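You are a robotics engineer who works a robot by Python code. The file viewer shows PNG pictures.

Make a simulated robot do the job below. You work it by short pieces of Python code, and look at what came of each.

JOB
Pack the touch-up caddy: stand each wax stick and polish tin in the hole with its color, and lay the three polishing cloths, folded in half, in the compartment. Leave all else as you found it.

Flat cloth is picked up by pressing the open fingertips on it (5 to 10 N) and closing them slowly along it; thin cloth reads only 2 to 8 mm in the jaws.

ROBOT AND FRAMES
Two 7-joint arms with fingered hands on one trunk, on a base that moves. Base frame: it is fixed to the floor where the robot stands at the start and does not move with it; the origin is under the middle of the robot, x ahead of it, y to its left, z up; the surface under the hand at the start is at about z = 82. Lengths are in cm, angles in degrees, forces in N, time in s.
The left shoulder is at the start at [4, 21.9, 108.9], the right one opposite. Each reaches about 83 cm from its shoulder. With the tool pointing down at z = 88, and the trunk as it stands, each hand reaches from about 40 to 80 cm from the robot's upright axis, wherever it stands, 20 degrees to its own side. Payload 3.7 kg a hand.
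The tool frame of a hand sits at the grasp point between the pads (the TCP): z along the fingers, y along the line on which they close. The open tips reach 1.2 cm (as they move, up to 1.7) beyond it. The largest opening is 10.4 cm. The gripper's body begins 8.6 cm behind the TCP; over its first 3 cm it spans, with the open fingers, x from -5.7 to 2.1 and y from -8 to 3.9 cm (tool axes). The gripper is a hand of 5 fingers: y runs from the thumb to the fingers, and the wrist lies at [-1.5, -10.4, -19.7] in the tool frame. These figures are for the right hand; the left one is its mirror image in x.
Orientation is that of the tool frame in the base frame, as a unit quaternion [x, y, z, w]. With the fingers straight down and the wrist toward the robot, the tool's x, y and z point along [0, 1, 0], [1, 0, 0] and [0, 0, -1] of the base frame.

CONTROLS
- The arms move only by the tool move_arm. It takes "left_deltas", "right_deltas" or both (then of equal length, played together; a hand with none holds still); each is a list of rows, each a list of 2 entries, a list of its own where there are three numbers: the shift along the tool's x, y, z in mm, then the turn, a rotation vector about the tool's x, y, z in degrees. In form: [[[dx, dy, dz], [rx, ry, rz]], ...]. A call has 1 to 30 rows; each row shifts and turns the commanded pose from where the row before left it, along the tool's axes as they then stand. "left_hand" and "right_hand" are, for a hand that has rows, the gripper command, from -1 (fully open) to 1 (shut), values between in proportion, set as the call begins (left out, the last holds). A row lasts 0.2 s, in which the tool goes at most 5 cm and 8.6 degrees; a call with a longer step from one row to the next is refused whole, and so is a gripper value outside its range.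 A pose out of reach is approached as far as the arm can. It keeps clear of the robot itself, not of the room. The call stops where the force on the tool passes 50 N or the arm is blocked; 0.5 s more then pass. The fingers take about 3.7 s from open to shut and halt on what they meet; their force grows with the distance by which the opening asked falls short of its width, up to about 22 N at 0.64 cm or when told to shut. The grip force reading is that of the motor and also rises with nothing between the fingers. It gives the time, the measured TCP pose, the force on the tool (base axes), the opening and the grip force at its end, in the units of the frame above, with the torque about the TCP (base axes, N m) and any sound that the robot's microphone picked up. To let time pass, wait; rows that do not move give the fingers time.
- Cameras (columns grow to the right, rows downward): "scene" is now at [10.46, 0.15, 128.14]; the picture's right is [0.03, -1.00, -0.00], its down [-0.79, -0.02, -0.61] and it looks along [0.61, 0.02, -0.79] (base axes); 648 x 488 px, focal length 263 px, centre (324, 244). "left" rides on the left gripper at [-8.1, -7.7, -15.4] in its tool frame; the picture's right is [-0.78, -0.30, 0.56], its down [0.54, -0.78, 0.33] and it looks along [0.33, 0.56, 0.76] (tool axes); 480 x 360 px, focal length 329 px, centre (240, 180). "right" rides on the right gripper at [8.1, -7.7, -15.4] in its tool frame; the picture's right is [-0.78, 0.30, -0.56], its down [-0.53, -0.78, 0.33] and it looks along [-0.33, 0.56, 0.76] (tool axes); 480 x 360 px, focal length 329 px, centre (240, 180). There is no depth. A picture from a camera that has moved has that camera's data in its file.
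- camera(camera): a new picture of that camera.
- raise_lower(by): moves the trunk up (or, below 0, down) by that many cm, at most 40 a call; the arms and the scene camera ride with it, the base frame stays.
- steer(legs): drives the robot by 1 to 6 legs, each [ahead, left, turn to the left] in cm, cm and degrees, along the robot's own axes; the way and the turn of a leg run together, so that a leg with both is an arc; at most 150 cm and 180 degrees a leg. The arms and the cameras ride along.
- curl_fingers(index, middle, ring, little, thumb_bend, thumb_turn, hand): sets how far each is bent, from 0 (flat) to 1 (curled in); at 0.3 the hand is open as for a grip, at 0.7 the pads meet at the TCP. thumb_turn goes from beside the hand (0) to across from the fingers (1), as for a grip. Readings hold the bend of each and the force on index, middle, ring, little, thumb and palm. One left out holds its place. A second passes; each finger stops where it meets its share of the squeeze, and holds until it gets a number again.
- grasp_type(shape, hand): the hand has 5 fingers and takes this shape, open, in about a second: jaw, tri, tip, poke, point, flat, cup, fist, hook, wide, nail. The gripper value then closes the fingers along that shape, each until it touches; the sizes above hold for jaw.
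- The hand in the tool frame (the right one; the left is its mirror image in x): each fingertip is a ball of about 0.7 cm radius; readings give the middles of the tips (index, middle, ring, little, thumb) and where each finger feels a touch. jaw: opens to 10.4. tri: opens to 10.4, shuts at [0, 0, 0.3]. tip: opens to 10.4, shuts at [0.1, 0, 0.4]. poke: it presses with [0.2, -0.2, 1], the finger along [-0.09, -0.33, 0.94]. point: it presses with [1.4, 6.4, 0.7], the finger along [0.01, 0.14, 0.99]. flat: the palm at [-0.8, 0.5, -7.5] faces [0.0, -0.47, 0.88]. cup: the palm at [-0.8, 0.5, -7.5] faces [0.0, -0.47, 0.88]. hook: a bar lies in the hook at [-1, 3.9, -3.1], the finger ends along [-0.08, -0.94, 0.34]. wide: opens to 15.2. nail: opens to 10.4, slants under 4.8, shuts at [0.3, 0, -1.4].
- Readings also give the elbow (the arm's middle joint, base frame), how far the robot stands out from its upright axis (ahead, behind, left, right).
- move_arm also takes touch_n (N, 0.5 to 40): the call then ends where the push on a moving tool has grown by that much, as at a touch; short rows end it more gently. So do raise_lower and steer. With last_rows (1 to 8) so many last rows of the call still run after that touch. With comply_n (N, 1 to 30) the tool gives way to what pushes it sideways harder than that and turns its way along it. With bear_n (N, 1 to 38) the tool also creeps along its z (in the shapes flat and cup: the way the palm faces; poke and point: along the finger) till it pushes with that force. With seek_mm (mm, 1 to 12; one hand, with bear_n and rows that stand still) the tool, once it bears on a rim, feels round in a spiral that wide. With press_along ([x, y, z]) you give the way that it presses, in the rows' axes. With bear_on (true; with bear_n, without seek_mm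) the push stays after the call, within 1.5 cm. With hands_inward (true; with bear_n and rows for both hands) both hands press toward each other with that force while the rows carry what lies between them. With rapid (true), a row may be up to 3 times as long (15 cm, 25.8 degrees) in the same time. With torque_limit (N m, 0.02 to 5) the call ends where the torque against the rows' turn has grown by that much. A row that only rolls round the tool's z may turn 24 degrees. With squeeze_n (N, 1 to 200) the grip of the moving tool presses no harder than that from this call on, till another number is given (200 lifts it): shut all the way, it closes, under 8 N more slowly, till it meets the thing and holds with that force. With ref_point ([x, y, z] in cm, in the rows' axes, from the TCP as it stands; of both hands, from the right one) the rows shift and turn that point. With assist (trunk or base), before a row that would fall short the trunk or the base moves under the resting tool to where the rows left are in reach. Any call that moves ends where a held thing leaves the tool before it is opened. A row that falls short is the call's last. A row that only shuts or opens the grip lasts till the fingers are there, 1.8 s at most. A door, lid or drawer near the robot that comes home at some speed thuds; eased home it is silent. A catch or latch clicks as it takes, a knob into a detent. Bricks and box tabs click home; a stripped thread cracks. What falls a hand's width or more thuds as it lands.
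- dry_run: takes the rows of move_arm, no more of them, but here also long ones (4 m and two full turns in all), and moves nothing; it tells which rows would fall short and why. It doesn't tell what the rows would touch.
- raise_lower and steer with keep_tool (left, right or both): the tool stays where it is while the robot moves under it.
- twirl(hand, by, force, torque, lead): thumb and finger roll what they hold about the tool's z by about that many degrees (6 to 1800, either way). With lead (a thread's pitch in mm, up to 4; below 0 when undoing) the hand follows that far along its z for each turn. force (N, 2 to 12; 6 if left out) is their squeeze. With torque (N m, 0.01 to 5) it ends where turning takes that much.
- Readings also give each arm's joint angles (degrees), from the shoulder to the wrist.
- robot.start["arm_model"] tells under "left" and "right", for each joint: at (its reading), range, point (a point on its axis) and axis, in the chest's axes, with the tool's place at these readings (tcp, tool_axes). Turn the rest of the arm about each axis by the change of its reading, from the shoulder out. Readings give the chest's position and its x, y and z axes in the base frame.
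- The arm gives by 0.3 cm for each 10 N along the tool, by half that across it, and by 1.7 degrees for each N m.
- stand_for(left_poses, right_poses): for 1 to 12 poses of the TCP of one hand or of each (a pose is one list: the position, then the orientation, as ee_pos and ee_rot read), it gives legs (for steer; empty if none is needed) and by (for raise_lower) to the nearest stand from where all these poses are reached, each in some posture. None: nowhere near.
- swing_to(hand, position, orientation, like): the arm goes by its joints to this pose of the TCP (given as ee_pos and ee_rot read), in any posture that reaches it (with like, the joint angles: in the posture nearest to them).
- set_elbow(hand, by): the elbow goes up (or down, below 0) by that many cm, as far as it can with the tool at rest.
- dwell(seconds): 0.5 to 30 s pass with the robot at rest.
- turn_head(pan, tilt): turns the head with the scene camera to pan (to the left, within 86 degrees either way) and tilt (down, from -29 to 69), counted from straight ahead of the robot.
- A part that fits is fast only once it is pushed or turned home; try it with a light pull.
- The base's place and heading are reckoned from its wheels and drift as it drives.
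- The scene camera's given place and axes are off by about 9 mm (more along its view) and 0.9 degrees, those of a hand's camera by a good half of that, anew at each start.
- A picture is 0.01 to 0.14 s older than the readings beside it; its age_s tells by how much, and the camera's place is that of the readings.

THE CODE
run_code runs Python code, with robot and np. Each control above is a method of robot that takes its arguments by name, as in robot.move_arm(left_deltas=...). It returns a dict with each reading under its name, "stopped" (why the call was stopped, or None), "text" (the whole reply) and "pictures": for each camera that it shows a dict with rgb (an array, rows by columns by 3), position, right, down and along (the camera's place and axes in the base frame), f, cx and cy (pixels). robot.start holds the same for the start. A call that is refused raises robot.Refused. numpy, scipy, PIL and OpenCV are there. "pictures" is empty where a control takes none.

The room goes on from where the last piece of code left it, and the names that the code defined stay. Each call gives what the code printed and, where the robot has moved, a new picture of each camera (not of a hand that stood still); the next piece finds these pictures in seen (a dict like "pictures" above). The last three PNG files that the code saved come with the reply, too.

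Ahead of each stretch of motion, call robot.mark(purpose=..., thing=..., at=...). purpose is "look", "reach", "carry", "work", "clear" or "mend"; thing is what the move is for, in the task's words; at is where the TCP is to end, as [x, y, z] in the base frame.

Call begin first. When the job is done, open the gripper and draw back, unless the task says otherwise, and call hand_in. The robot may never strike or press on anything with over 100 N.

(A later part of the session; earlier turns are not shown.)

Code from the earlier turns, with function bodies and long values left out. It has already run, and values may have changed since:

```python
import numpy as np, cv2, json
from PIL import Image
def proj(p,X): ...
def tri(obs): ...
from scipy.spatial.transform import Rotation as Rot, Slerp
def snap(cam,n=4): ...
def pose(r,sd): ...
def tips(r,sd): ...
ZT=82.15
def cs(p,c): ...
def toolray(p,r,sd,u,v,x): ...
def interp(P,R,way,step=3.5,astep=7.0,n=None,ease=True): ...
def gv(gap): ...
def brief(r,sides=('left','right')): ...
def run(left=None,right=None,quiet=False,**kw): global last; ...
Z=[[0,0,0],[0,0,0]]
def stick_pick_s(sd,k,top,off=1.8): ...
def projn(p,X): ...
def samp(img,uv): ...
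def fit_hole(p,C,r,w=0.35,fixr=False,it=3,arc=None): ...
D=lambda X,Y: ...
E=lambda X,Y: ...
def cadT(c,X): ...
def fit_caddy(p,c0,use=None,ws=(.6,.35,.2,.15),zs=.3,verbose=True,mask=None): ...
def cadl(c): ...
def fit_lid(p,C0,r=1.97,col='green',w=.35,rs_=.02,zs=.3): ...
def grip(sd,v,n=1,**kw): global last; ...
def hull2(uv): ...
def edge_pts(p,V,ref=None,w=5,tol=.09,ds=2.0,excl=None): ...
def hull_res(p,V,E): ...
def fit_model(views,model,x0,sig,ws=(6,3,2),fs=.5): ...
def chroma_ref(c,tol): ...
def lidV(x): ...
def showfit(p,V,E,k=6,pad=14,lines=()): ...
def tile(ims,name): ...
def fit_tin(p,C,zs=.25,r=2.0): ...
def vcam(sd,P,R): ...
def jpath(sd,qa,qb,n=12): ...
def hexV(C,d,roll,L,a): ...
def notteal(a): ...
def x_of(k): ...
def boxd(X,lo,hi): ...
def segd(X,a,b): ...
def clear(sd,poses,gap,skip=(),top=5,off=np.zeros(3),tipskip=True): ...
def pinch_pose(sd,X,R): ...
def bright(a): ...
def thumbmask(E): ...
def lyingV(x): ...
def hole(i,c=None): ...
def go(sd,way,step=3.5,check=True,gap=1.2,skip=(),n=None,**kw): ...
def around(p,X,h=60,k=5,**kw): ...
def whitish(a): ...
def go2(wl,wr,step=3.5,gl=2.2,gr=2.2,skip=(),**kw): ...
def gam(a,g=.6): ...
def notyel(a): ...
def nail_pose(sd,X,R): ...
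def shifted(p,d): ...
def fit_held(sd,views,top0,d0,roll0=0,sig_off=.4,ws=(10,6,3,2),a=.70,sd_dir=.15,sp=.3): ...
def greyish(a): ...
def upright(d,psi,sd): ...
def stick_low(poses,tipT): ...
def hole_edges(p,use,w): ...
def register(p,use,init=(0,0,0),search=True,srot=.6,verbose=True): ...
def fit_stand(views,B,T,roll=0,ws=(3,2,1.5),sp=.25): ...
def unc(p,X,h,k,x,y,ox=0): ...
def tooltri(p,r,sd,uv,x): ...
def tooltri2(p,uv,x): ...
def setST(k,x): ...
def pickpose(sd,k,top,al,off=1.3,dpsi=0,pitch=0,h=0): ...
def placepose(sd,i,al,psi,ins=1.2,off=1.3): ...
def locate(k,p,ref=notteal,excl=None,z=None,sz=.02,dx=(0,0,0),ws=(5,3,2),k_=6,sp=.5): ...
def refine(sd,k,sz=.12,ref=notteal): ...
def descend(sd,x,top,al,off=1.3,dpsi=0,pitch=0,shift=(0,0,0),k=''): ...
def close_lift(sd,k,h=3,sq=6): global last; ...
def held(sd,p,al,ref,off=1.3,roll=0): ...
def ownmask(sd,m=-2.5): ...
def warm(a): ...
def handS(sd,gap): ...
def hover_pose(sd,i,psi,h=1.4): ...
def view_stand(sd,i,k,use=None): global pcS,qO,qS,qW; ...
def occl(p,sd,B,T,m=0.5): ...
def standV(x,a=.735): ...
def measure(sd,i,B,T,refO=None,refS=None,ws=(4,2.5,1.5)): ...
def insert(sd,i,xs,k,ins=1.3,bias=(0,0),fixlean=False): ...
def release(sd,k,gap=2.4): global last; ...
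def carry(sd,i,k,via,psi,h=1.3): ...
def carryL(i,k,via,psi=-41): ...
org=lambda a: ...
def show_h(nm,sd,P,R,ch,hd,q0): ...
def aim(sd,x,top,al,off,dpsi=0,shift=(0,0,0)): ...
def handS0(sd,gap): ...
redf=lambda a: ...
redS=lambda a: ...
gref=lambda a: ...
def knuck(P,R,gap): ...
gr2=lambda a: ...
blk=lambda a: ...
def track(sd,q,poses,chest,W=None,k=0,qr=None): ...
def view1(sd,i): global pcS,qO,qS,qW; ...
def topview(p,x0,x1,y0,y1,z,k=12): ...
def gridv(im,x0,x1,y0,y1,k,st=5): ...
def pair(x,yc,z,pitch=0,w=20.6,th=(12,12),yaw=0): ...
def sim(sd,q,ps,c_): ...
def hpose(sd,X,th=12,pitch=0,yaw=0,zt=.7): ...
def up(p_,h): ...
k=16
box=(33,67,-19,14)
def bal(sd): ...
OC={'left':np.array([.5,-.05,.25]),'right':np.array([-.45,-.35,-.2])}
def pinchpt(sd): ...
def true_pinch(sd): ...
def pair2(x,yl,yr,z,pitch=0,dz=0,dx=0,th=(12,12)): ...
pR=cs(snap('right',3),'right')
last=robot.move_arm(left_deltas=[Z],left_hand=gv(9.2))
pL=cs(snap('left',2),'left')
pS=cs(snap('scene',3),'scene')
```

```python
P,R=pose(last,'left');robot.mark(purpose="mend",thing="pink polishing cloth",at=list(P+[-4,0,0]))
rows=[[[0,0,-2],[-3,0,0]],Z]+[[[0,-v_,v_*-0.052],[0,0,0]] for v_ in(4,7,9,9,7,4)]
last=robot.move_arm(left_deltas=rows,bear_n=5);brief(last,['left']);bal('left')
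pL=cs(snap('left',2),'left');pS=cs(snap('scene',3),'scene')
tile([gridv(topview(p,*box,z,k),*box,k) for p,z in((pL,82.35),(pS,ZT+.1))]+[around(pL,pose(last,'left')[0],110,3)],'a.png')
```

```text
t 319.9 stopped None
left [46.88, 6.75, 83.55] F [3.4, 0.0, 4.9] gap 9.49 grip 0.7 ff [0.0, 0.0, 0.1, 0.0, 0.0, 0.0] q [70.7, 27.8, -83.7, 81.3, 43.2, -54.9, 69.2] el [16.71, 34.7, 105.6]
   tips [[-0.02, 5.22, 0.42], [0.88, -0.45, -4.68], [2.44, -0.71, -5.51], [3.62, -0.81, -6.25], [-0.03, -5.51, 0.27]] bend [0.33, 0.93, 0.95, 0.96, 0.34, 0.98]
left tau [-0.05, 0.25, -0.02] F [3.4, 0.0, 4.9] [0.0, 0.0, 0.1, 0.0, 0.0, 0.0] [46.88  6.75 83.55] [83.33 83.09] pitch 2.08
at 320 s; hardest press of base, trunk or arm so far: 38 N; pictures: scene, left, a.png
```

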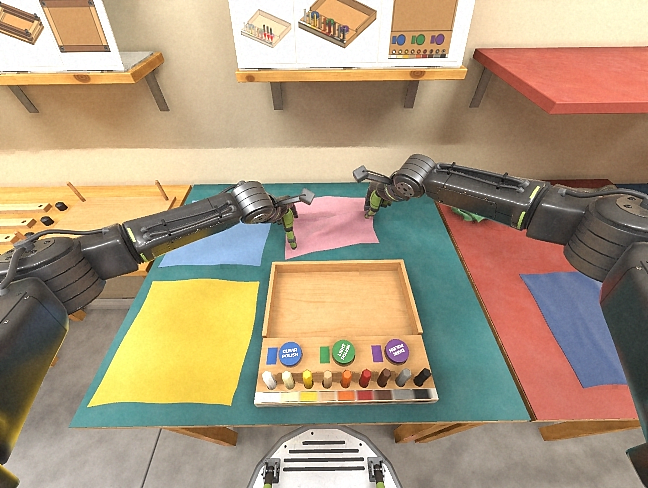

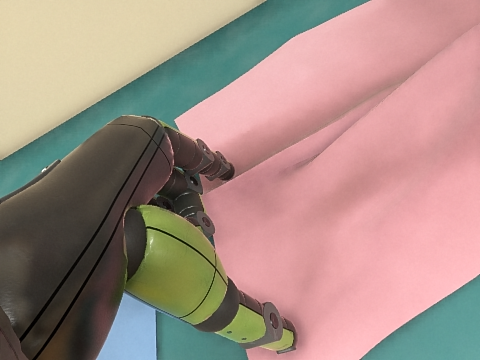

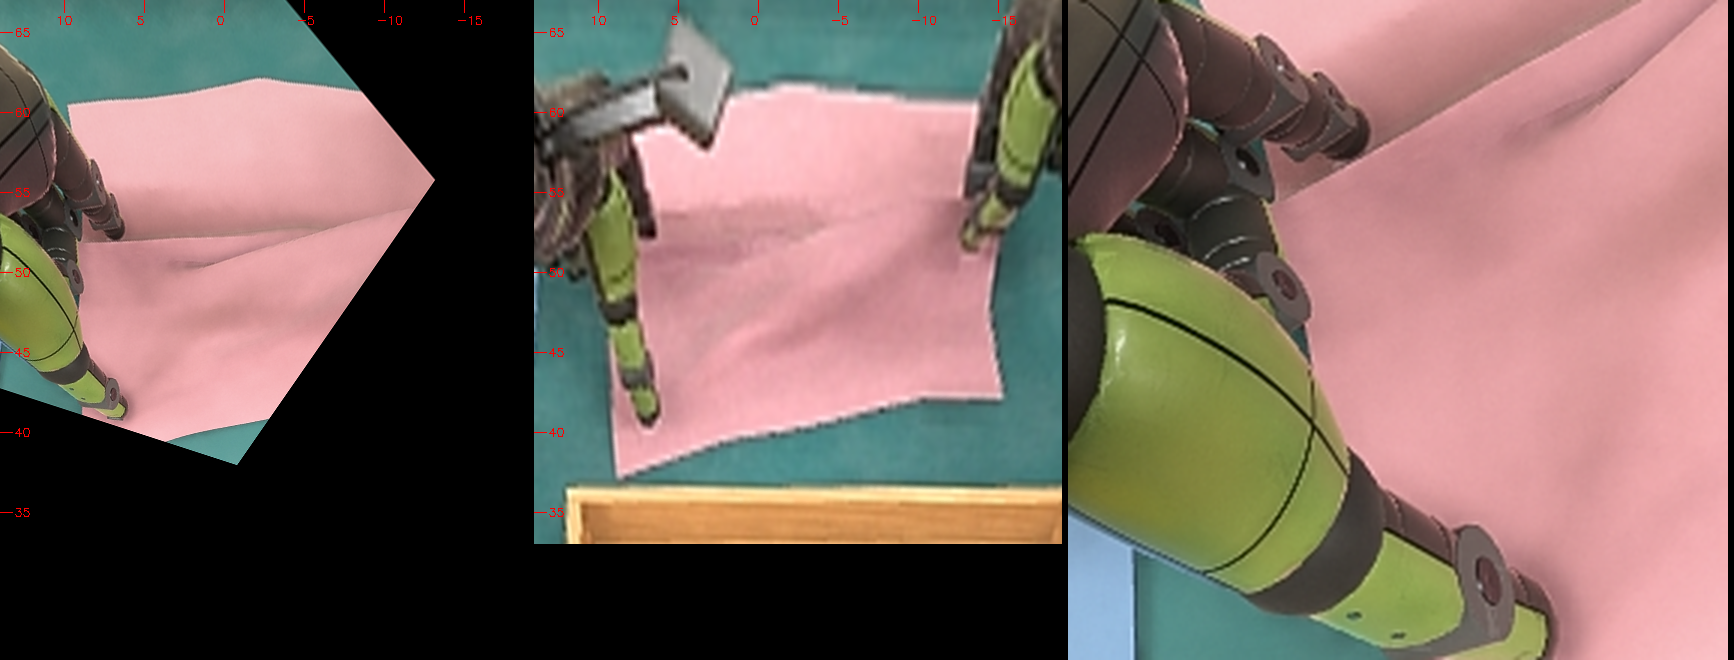

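```python
G_=hpose('left',[49.65,6.9,83.25],pitch=-.5,zt=.33);P,R=pose(last,'left')
robot.mark(purpose="mend",thing="pink polishing cloth",at=list(G_[0]))
ps=[(P+[.1,0,.7],R)]+[(P+(G_[0]-P)*w+[0,0,h],G_[1]) for w,h in((.2,1.1),(.4,1.2),(.55,1.2),(.7,1.2),(.82,1.1),(.92,1.0),(1,.8),(1,.55))]
run(left=ps,left_hand=gv(4.6))
last=robot.move_arm(left_deltas=[[[0,0,3],[0,0,0]]]+[Z]*3,bear_n=8);bal('left');print(tips(last,'left')[[0,4]])
pL=cs(snap('left',2),'left');pS=cs(snap('scene',3),'scene')
tile([gridv(topview(p,*box,z,k),*box,k) for p,z in((pL,82.35),(pS,ZT+.1))]+[around(pL,pose(last,'left')[0],110,3)],'a.png')
```

```text
t 321.9 stopped None
left [49.52, 7.03, 83.9] F [-0.1, 0.3, 0.3] gap 4.54 grip 0.1 ff [0.0, 0.0, 0.0, 0.0, 0.1, 0.1] q [72.5, 23.9, -82.6, 71.3, 50.4, -53.7, 60.3] el [17.69, 32.71, 106.31]
   tips [[-0.05, 3.07, 0.5], [0.89, -0.43, -4.74], [2.49, -0.67, -5.44], [3.63, -0.91, -6.22], [-0.02, -3.1, 0.27]] bend [0.52, 0.93, 0.95, 0.96, 0.52, 1.0]
left tau [-0.04, 0.14, -0.05] F [-0.7, 2.5, 8.7] [0.0, 0.1, 0.0, 0.1, 0.0, 0.0] [49.56  6.99 83.55] [83.06 83.3 ] pitch -0.15
[[52.63  6.83 83.06]
 [46.46  6.92 83.3 ]]
at 323 s; hardest press of base, trunk or arm so far: 38 N; pictures: scene, left, a.png
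```

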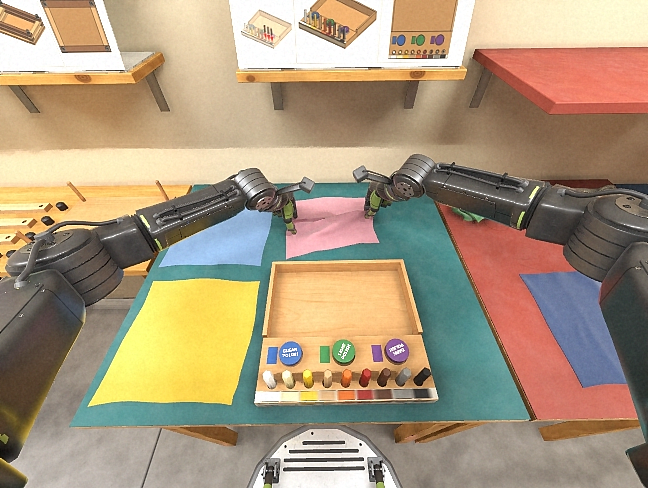

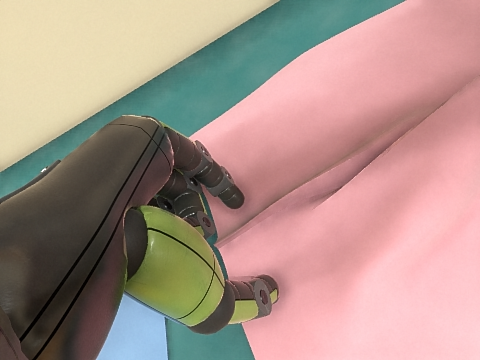

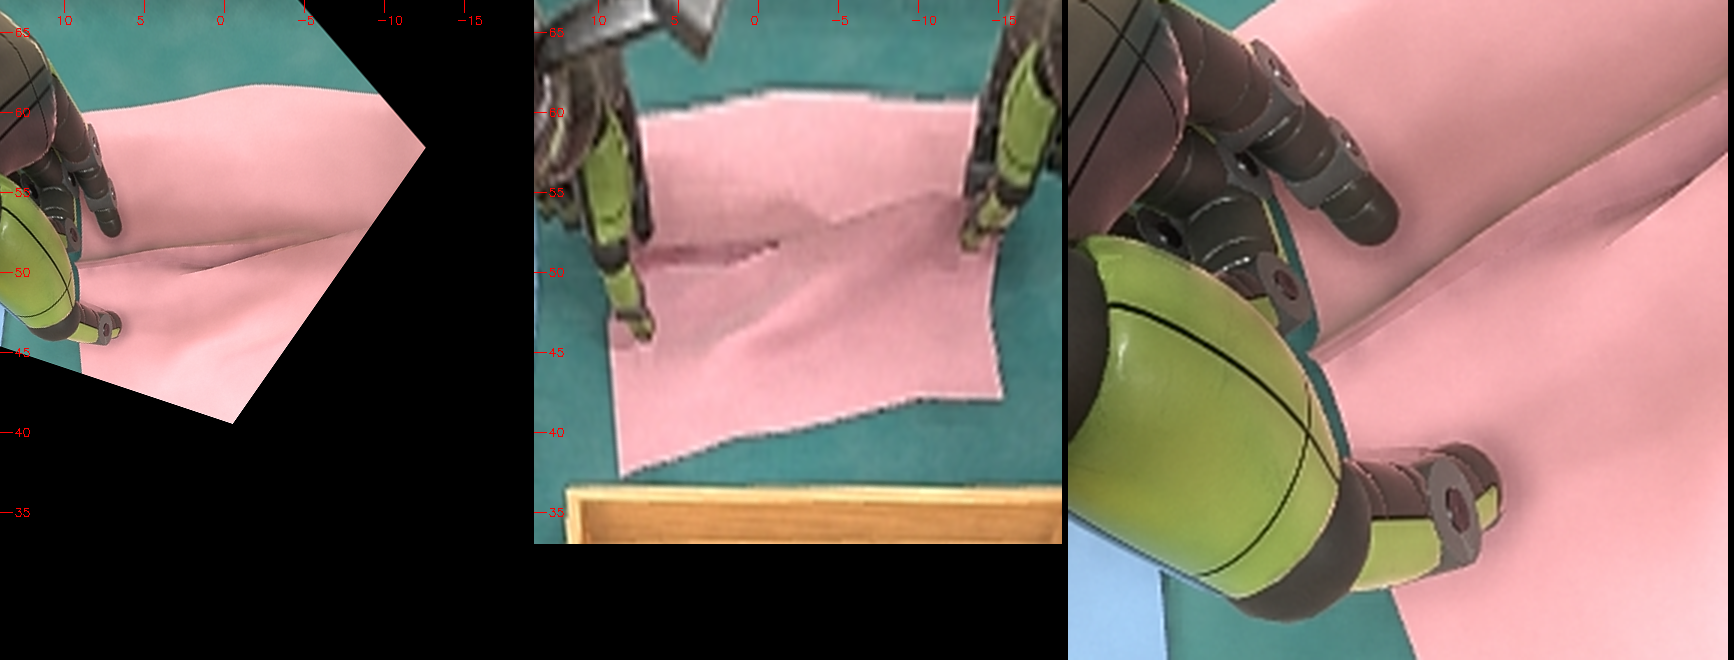

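```python
robot.mark(purpose="work",thing="pink polishing cloth",at=list(pose(last,'left')[0]))
last=robot.move_arm(left_deltas=[[[0,0,0],[.8,0,0]],Z],bear_n=8);bal('left')
last=robot.move_arm(left_deltas=[Z,Z]+[[[0,0,0],[.2,0,0]]]*4+[Z]*5,bear_n=8,left_hand=1,squeeze_n=18);brief(last,['left']);bal('left')
pL=cs(snap('left',2),'left');pS=cs(snap('scene',3),'scene')
tile([gridv(topview(p,*box,z,k),*box,k) for p,z in((pL,82.35),(pS,ZT+.1))]+[around(pL,tips(last,'left')[0],55,5)],'a.png');print(tips(last,'left')[[0,4]])
```

```text
left tau [-0.01, -0.13, 0.03] F [-1.4, 3.2, 8.1] [0.0, 0.0, 0.0, 0.1, 0.1, 0.1] [49.64  6.94 83.63] [83.18 83.28] pitch -0.81
t 327.6 stopped None
left [49.59, 6.73, 83.41] F [-1.9, 0.7, 7.8] gap 1.54 grip 18.4 ff [0.0, 0.1, 0.0, 0.0, 0.1, 0.0] q [72.1, 22.6, -82.2, 68.8, 52.0, -53.5, 58.4] el [17.9, 32.0, 106.0]
   tips [[-0.01, 1.23, 0.2], [0.85, -0.18, -5.92], [2.53, -0.45, -6.49], [3.68, -0.54, -7.12], [-0.06, -0.23, -0.04]] bend [0.68, 1.0, 1.0, 1.0, 0.68, 1.0]
left tau [-0.05, 0.03, -0.03] F [-1.9, 0.7, 7.8] [0.0, 0.1, 0.0, 0.0, 0.1, 0.0] [49.59  6.73 83.41] [83.19 83.47] pitch -1.36
[[50.81  6.67 83.19]
 [49.36  6.68 83.47]]
at 328 s; hardest press of base, trunk or arm so far: 38 N; pictures: scene, left, a.png
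```

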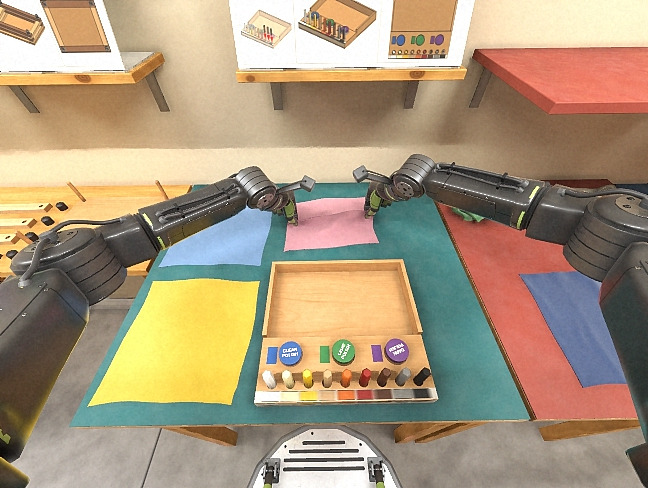

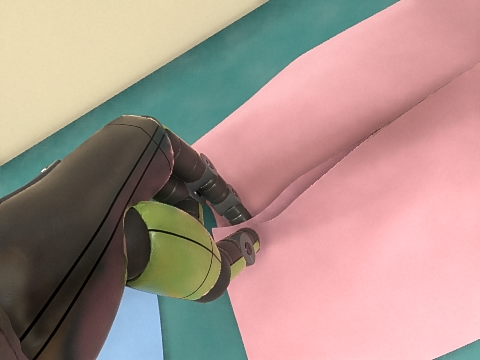

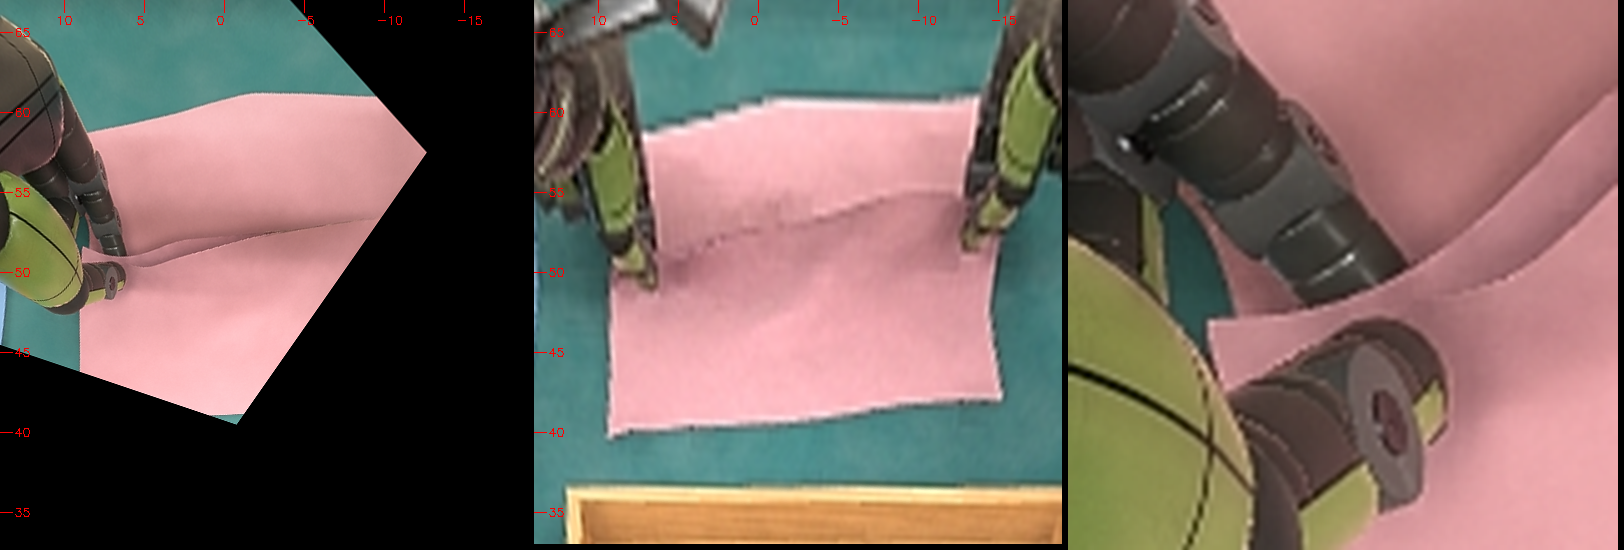

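```python
PT={sd:pinchpt(sd) for sd in OC};a_,b_=true_pinch('left'),true_pinch('right');print(a_,b_)
W=[pair2(50.1,a_[1]+.05,b_[1]-.05,86.5,-2,-.3,-.6),pair2(49.3,a_[1]+.1,b_[1]-.25,92,-3,0,0),pair2(45.5,a_[1]-.1,b_[1]-.6,97,-6,0,0)]
robot.mark(purpose="work",thing="pink polishing cloth",at=list(W[-1][1][0]))
go2([w[0] for w in W],[w[1] for w in W],step=1.6,gl=.3,gr=.3)
pS=cs(snap('scene',3),'scene');tile([around(pS,np.array([46,-3,92]),75,6)],'a.png')
```

```text
[49.59  6.73 83.08] [ 50.54 -12.76  84.85]
11 rows; every row is in reach hands 5.9 [('table', (1.64, 0, 1)), ('shelf', (9.69, 6, 74)), ('wallF', (11.32, 0, 19))] [('table', (2.92, 0, 1)), ('rshelf', (9.62, 9, 74)), ('shelf', (10.71, 10, 56))]
t 330.4 stopped None
left [45.57, 6.7, 96.87] F [0.2, 0.2, 0.0] gap 1.32 grip 17.8 ff [0.0, 0.0, 0.0, 0.0, 0.0, 0.0] q [84.2, 27.1, -76.6, 81.5, 64.1, -73.4, 59.2] el [18.21, 34.28, 112.41]
   tips [[-0.08, 1.25, 0.18], [0.85, -0.18, -5.92], [2.53, -0.45, -6.49], [3.68, -0.54, -7.12], [0.05, -0.12, -0.05]] bend [0.67, 1.0, 1.0, 1.0, 0.72, 1.0]
right [44.49, -14.04, 96.96] F [0.3, 0.3, -0.6] gap 1.32 grip 17.8 ff [0.1, 0.0, 0.1, 0.0, 0.0, 0.1] q [94.5, 38.0, -92.6, 87.0, 75.0, -62.6, 57.7] el [14.81, -40.11, 116.9]
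   tips [[0.31, 1.43, 0.31], [-0.77, -0.35, -5.89], [-2.51, -0.53, -6.58], [-3.72, -0.58, -7.16], [0.3, -0.1, 0.08]] bend [0.66, 1.0, 1.0, 1.0, 0.72, 1.0]
at 332 s; hardest press of base, trunk or arm so far: 38 N; pictures: scene, right, left, a.png
```

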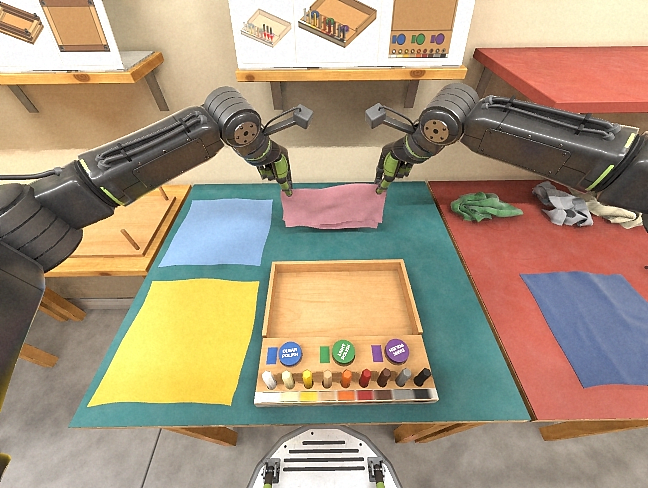

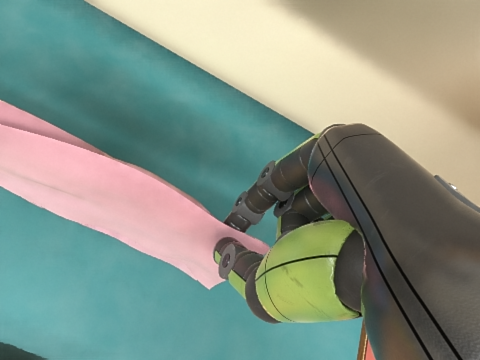

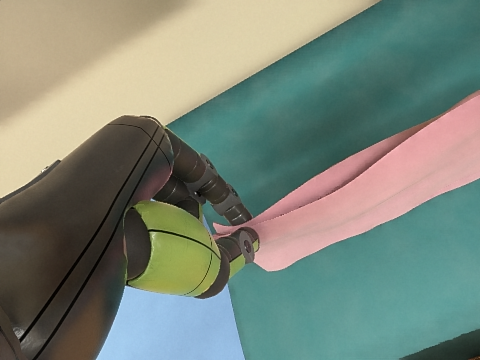

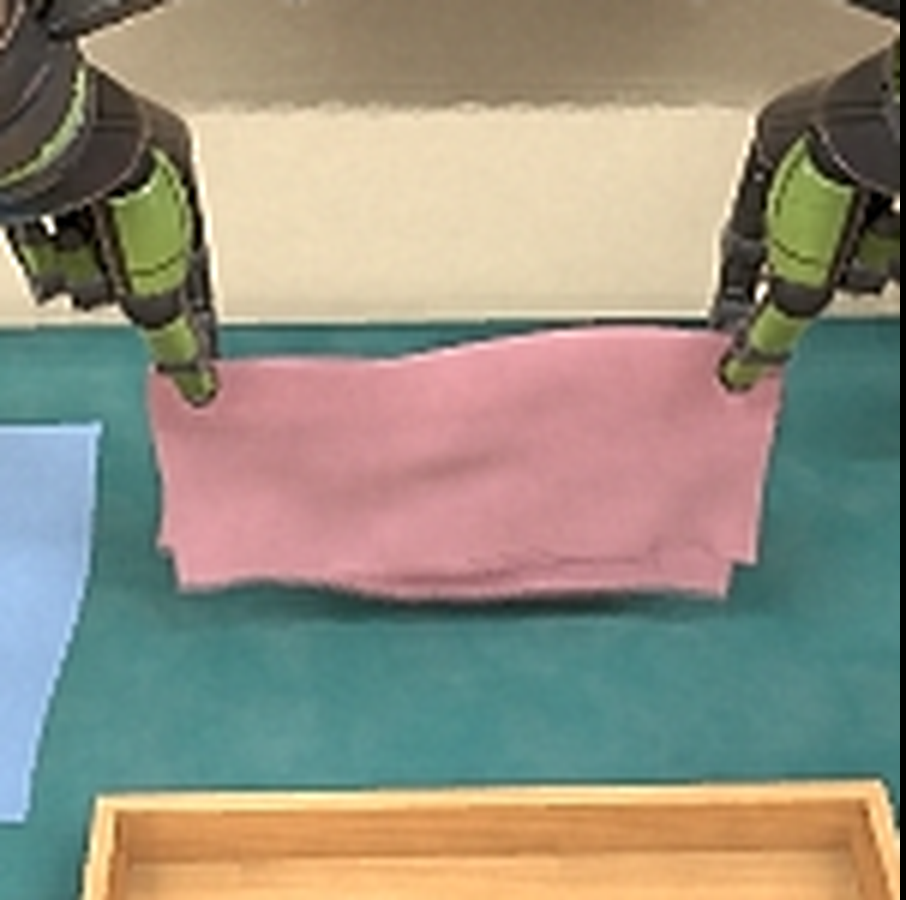

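```python
PT={sd:pinchpt(sd) for sd in OC};a_,b_=true_pinch('left'),true_pinch('right');wd=a_[1]-b_[1];print(a_,b_,wd)
OC={'left':np.array([.45,-.05,.1]),'right':np.array([-.35,-.35,-.22])}
yl,yr=-3.95+wd/2,-3.95-wd/2
def laypath(yl,yr,z0=0,xe=26.4,dx=0,dz=0):
    return [pair2(x,yl,yr,z+z0,pt,dz,dx*f) for x,z,pt,f in((17.8,95,-18,0),(18.8,92,-19,.2),(22,89,-22,.6),(xe,86.6,-25,1))]
W=[pair2(37,yl,yr,98.5,-9),pair2(23,yl,yr,98.3,-15)]+laypath(yl,yr)
c_=np.array(last['chest position'])
for i,sd in enumerate(('left','right')):
    ps=interp(*pose(last,sd),[w[i] for w in W],n=60);sim(sd,last[sd+'_joint angles'],ps,c_);print(clear(sd,ps,.3,(),4,off=OC[sd]),clear(sd,ps[-1:],4,(),2,off=OC[sd]))
print(len(interp(*pose(last,'left'),[w[0] for w in W],step=2.2)))
```

```text
[45.62  6.72 96.5 ] [ 45.59 -13.35  96.96] 20.074132064049003
   left margin [85 50 65  8 91 22 73] elbow z 107.0 113.0 end q [ 73  36 -82 111  67 -80  80] el [ 15.  39. 107.]
[('wallL', (2.32, 59, 37)), ('wallF', (2.51, 59, 6)), ('table', (3.64, 59, 1)), ('tinblue', (4.92, 45, 12))] [('wallF', (2.21, 0, 5)), ('wallL', (2.32, 0, 37))]
   right margin [70 62 47  2 84 38 83] elbow z 114.0 118.0 end q [  87   52 -100  117   75  -66   74] el [ 10. -46. 114.]
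[('wallR', (2.34, 59, 37)), ('wallF', (2.62, 59, 6)), ('table', (3.74, 59, 1)), ('tinpurple', (4.97, 45, 12))] [('wallF', (2.32, 0, 5)), ('wallR', (2.34, 0, 37))]
22
at 332 s; hardest press of base, trunk or arm so far: 38 N; pictures: none, as the robot has not moved
```

```python
def laypath(yl,yr,z0=0,xe=26.7,dx=0,dz=0):
    return [pair2(x,yl,yr,z+z0,pt,dz,dx*f) for x,z,pt,f in((17.8,95,-18,0),(18.8,92,-19,.2),(22,88.7,-22,.6),(xe,85.8,-25,1))]
W=[pair2(37,yl,yr,98.5,-9),pair2(23,yl,yr,98.3,-15)]+laypath(yl,yr)
robot.mark(purpose="carry",thing="pink polishing cloth",at=list(W[-1][1][0]))
go2([w[0] for w in W],[w[1] for w in W],step=2.0,gl=.3,gr=.3)
pS=cs(snap('scene',3),'scene');cb=(12,38,-22,14)
Image.fromarray(gridv(topview(pS,*cb,83.1,24),*cb,24)).save('a.png')
```

```text
24 rows; every row is in reach hands 6.4 [('wallF', (1.48, 23, 6)), ('wallL', (1.66, 23, 37)), ('table', (2.94, 23, 1))] [('wallR', (1.31, 23, 37)), ('wallF', (2.02, 23, 6)), ('table', (2.72, 23, 1))]
t 337.1 stopped None
left [26.6, 6.04, 86.25] F [0.2, 0.2, 0.0] gap 1.32 grip 17.6 ff [0.0, 0.1, 0.0, 0.0, 0.0, 0.0] q [72.9, 36.9, -82.5, 111.1, 66.7, -79.5, 80.4] el [14.69, 39.1, 107.4]
   tips [[-0.08, 1.25, 0.18], [0.85, -0.18, -5.92], [2.53, -0.45, -6.49], [3.68, -0.54, -7.12], [0.03, -0.13, -0.05]] bend [0.67, 1.0, 1.0, 1.0, 0.72, 1.0]
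right [25.79, -14.68, 85.88] F [0.8, 0.3, -0.5] gap 1.32 grip 17.5 ff [0.1, 0.0, 0.1, 0.0, 0.0, 0.0] q [85.4, 51.1, -98.9, 115.5, 73.8, -65.6, 73.3] el [10.01, -45.6, 113.01]
   tips [[0.31, 1.43, 0.31], [-0.77, -0.35, -5.89], [-2.51, -0.53, -6.58], [-3.72, -0.58, -7.16], [0.3, -0.1, 0.08]] bend [0.66, 1.0, 1.0, 1.0, 0.72, 1.0]
at 337 s; hardest press of base, trunk or arm so far: 38 N; pictures: scene, right, left, a.png
```

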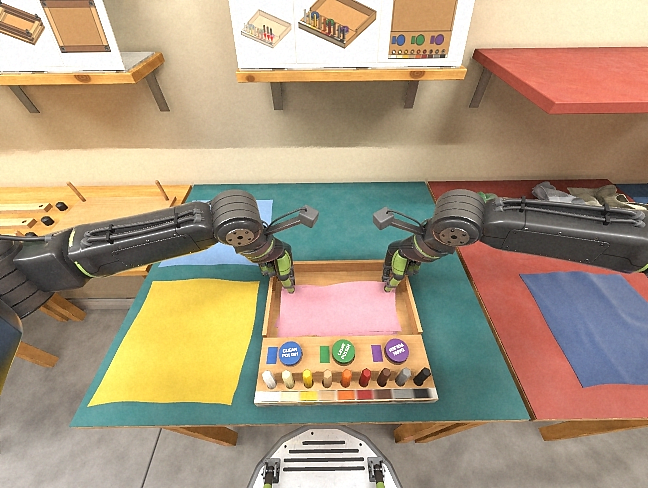

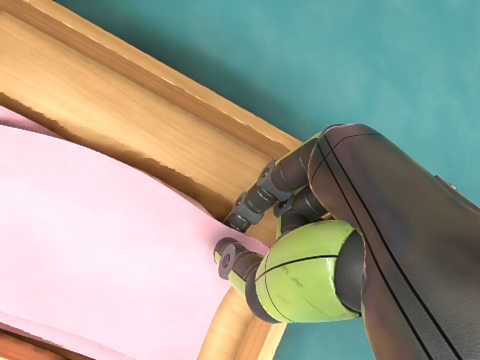

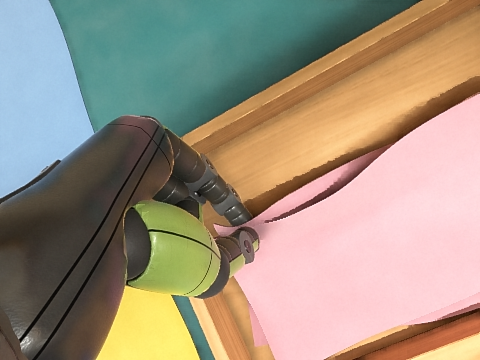

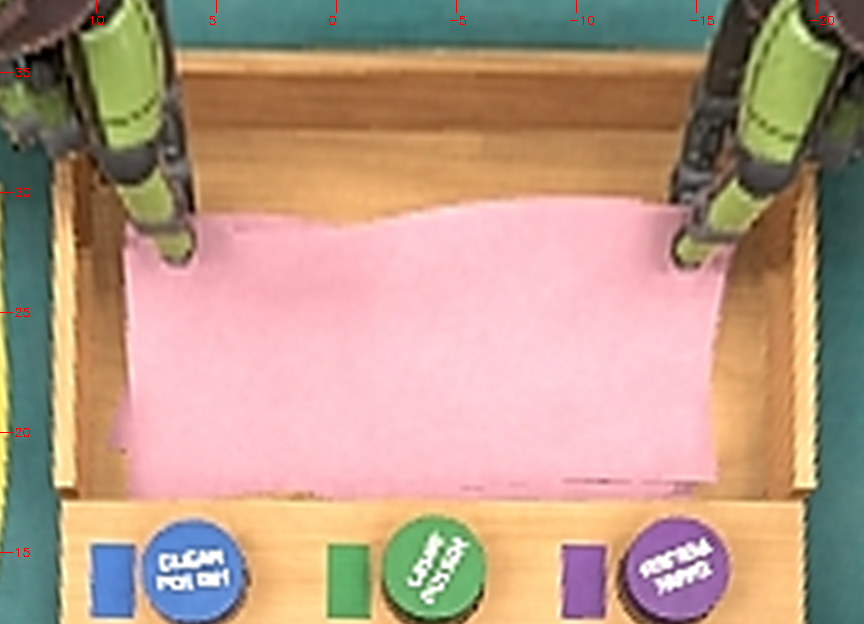

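```python
e=pair2(27.7,yl,yr,85.9,-26);print(clear('left',[e[0]],4.5,(),2,off=OC['left']),clear('right',[e[1]],4.5,(),2,off=OC['right']))
m=pair2(27.2,yl,yr,85.85,-25.5);run([m[0],e[0]],[m[1],e[1]],quiet=True)
Ws=[pair2(x,yl,yr,z,-26) for x,z in((27.7,85.9),(27.7,85.9),(27.7,86),(27.8,86.2),(28,86.5),(28.4,87),(29,87.8),(29.8,89),(30.6,90.5),(31.2,92))]
print(clear('left',[w[0] for w in Ws],4.5,(),2,off=OC['left']),clear('right',[w[1] for w in Ws],4.5,(),2,off=OC['right']))
robot.mark(purpose="clear",thing="pink polishing cloth",at=list(Ws[-1][1][0]))
run([w[0] for w in Ws],[w[1] for w in Ws],left_hand=gv(4.5),right_hand=gv(4.5))
pS=cs(snap('scene',3),'scene')
Image.fromarray(gridv(topview(pS,*cb,83.1,24),*cb,24)).save('a.png')
```

```text
[('wallF', (0.62, 0, 5)), ('wallL', (1.6, 0, 37))] [('wallF', (0.74, 0, 5)), ('wallR', (1.59, 0, 37))]
[('wallF', (0.62, 0, 5)), ('wallL', (1.6, 1, 37))] [('wallF', (0.74, 0, 5)), ('wallR', (1.59, 0, 37))]
t 341.2 stopped None
left [31.24, 6.07, 92.36] F [0.0, 0.3, 0.1] gap 4.37 grip 0.0 ff [0.0, 0.0, 0.0, 0.1, 0.0, 0.0] q [79.2, 33.5, -77.5, 100.9, 75.5, -84.3, 72.5] el [16.4, 37.52, 110.31]
   tips [[0.02, 3.04, 0.34], [0.96, -0.41, -4.67], [2.47, -0.64, -5.49], [3.6, -0.78, -6.19], [0.0, -2.98, 0.33]] bend [0.52, 0.93, 0.95, 0.96, 0.53, 1.0]
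right [30.32, -14.66, 92.2] F [0.5, 0.5, -0.9] gap 4.56 grip 0.0 ff [0.1, 0.0, 0.0, 0.0, 0.1, 0.0] q [91.9, 46.8, -94.5, 105.2, 85.7, -72.3, 65.1] el [11.8, -43.87, 115.69]
   tips [[0.02, 3.02, 0.41], [-0.85, -0.42, -4.68], [-2.47, -0.68, -5.64], [-3.67, -0.79, -6.14], [0.06, -3.1, 0.29]] bend [0.52, 0.93, 0.95, 0.96, 0.53, 1.0]
at 341 s; hardest press of base, trunk or arm so far: 38 N; pictures: scene, right, left, a.png
```

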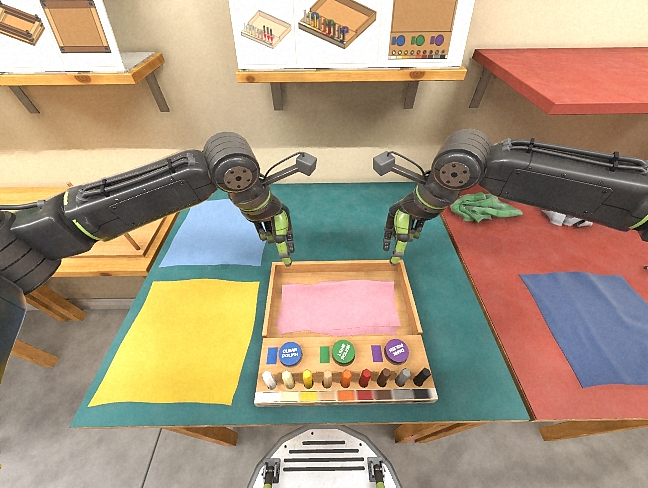

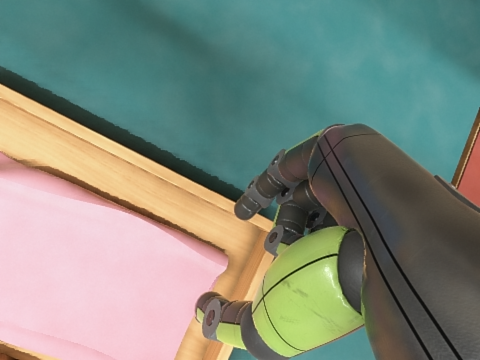

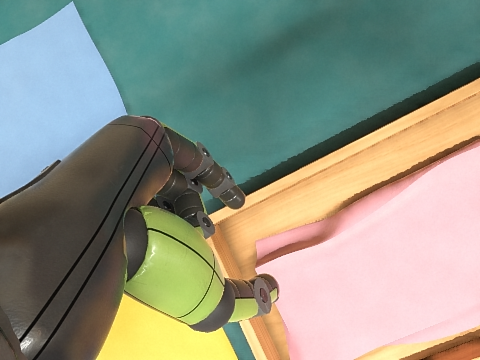

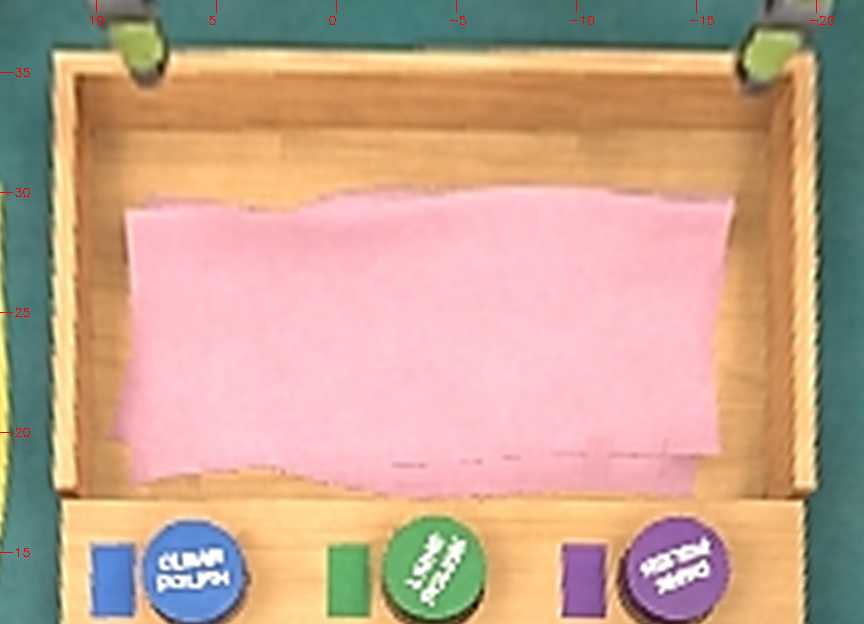

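```python
pL=cs(snap('left',3),'left');pR=cs(snap('right',3),'right')
Image.fromarray(np.hstack([cv2.resize(pL['rgb'][100:,220:],None,fx=3.3,fy=3.3,interpolation=cv2.INTER_CUBIC),cv2.resize(pR['rgb'][100:,:260],None,fx=3.3,fy=3.3,interpolation=cv2.INTER_CUBIC)])).save('a.png')
print(tri([(pL,257,241),(pS,*proj(pS,[29.5,8.6,83.1]))]))
c_=np.array(last['chest position'])
for thr,thl,yr_ in((12,12,16.0),(4,18,16.3),(0,20,16.3)):
    for i,sd in enumerate(('left','right')):
        G_=hpose(sd,[18.6,37.2 if sd=='left' else yr_,83.0],th=thl if sd=='left' else thr,zt=.33)
        ps=interp(*pose(last,sd),[up(G_,9),G_],n=40);sim(sd,last[sd+'_joint angles'],ps,c_);print(thr,thl,clear(sd,ps,6,(),3),clear(sd,ps[-1:],.5,(),3))
```

```text
(array([30.27,  8.27, 81.76]), [array([-5.7,  2.5]), array([2.4, 0.3])])
   left margin [ 91  37  49  15  80  31 100] elbow z 110.0 119.0 end q [ 65 102 -98 127  54 -25  48] el [-15.  53. 117.]
12 12 [('table', (0.84, 39, 1)), ('wallF', (3.76, 1, 0)), ('wallL', (3.8, 2, 0))] [('table', (0.67, 0, 1)), ('up_white', (23.46, 0, 75)), ('block', (24.42, 0, 75))]
   right margin [77 14 36 24 79 25 42] elbow z 111.0 117.0 end q [  84   -9 -111  107   41  -85  130] el [ 20. -15. 111.]
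12 12 [('wallL', (0.07, 39, 52)), ('table', (0.84, 39, 1)), ('block', (1.75, 39, 52))] [('wallL', (0.07, 0, 52)), ('table', (0.67, 0, 1)), ('block', (1.75, 0, 52))]
   left margin [ 91  36  50  19  66  31 100] elbow z 110.0 119.0 end q [ 62 102 -97 123  71 -19  34] el [-15.  53. 117.]
4 18 [('table', (0.83, 39, 1)), ('wallF', (3.76, 1, 0)), ('wallL', (3.79, 2, 0))] [('table', (0.67, 0, 1)), ('wallL', (25.25, 0, 0)), ('block', (25.35, 0, 12))]
   right margin [73  8 35 28 79 23 46] elbow z 113.0 118.0 end q [  88  -15 -112  101   50  -87  126] el [ 19. -12. 113.]
4 18 [('table', (0.83, 39, 1)), ('wallL', (0.87, 39, 52)), ('block', (2.35, 39, 52))] [('table', (0.66, 0, 1)), ('wallL', (0.87, 0, 52)), ('block', (2.35, 0, 52))]
   left margin [ 91  36  51  20  61  31 100] elbow z 110.0 119.0 end q [ 61 102 -96 122  79 -17  27] el [-15.  53. 117.]
0 20 [('table', (0.83, 39, 1)), ('wallF', (3.76, 1, 0)), ('wallL', (3.79, 2, 0))] [('table', (0.67, 0, 1)), ('wallL', (25.25, 0, 0)), ('block', (25.35, 0, 12))]
   right margin [72  5 35 29 79 21 48] elbow z 114.0 119.0 end q [  89  -18 -112   98   54  -88  124] el [ 19. -10. 114.]
0 20 [('table', (0.82, 39, 1)), ('wallL', (1.28, 39, 52)), ('block', (2.68, 39, 52))] [('table', (0.65, 0, 1)), ('wallL', (1.28, 0, 52)), ('block', (2.68, 0, 52))]
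at 341 s; hardest press of base, trunk or arm so far: 38 N; pictures: a.png
```

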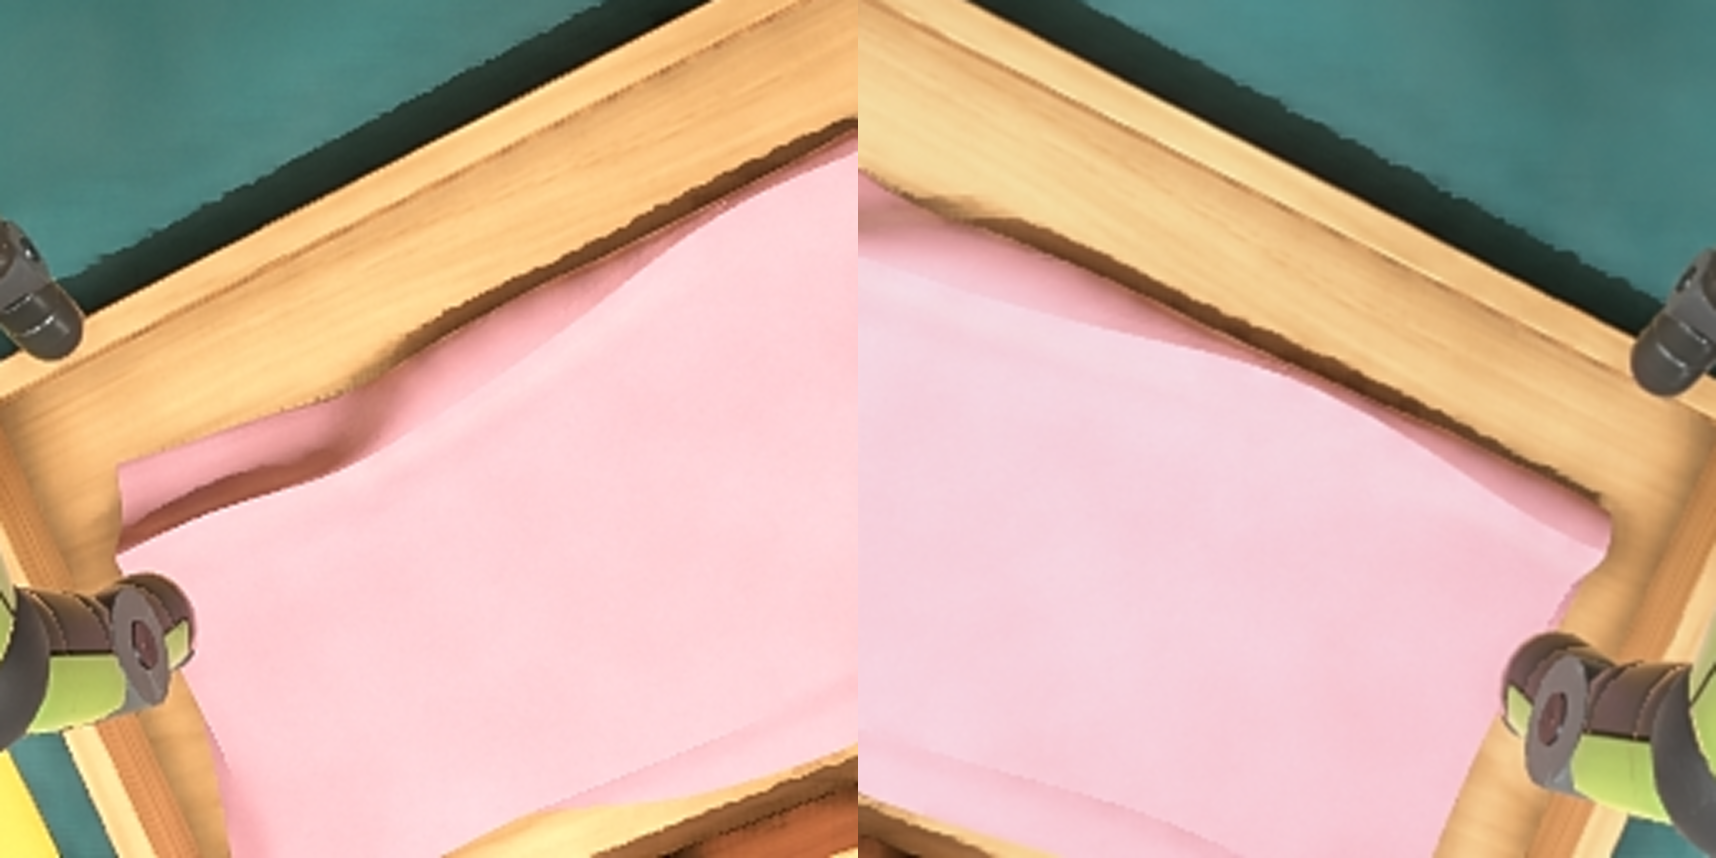

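```python
TH={'left':18,'right':4}
HL=hpose('left',[18.6,37.2,89],th=18,pitch=-.7,yaw=-1.5,zt=.33);HR=hpose('right',[17.4,16.0,89],th=4,pitch=-.9,yaw=-1.5,zt=.33)
def mid(a,b,w,dz=0,dx=0): return (a[0]+(b[0]-a[0])*w+[dx,0,dz],Slerp([0,1],Rot.from_matrix([a[1],b[1]]))(w).as_matrix())
wl=[mid(pose(last,'left'),HL,.6,2,1),HL];wr=[mid(pose(last,'right'),HR,.6,2,1),HR]
for sd,w in(('left',wl),('right',wr)): sim(sd,last[sd+'_joint angles'],interp(*pose(last,sd),w,n=30),c_)
robot.mark(purpose="reach",thing="yellow polishing cloth",at=list(HR[0]))
go2(wl,wr,gl=5.4,gr=5.4,left_hand=gv(5.4),right_hand=gv(5.4))
pS=cs(snap('scene',4),'scene');pL=cs(snap('left',2),'left');pR=cs(snap('right',2),'right')
k=16;box=(2,36,10,43)
tile([gridv(topview(p,*box,z,k),*box,k) for p,z in((pL,82.2),(pS,ZT+.1),(pR,82.0))],'a.png')
```

```text
left margin [ 91  40  63  15  75  31 100] elbow z 110.0 119.0 end q [ 62 107 -84 126  89 -29  22] el [-18.  53. 119.]
   right margin [76  9 45 27 79 21 47] elbow z 116.0 117.0 end q [  92  -14 -102  106   56  -94  125] el [ 19. -12. 116.]
11 rows; every row is in reach hands 6.5 [('wallF', (3.96, 0, 0)), ('wallL', (4.1, 1, 0)), ('table', (6.77, 10, 1))] [('wallL', (3.52, 8, 0)), ('wallF', (3.81, 0, 0)), ('block', (5.09, 9, 12))]
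t 344.5 stopped None
left [18.56, 37.35, 89.4] F [0.1, 0.4, 0.5] gap 5.32 grip 0.1 ff [0.0, 0.1, 0.1, 0.0, 0.0, 0.0] q [63.1, 108.0, -84.7, 127.2, 87.1, -29.4, 23.9] el [-17.63, 52.69, 118.79]
   tips [[-0.03, 3.22, 0.34], [0.96, -0.41, -4.67], [2.47, -0.64, -5.49], [3.6, -0.78, -6.19], [-0.03, -3.47, 0.24]] bend [0.49, 0.93, 0.95, 0.96, 0.49, 1.0]
right [17.4, 15.92, 89.16] F [0.3, 0.2, -0.5] gap 5.21 grip 0.0 ff [0.1, 0.0, 0.0, 0.0, 0.1, 0.0] q [83.0, -12.3, -97.2, 105.9, 48.3, -101.5, 118.9] el [19.22, -13.49, 111.1]
   tips [[-0.05, 3.37, 0.47], [-0.85, -0.42, -4.68], [-2.47, -0.68, -5.64], [-3.67, -0.79, -6.14], [0.01, -3.55, 0.35]] bend [0.49, 0.93, 0.95, 0.96, 0.5, 1.0]
at 345 s; hardest press of base, trunk or arm so far: 38 N; pictures: scene, right, left, a.png
```

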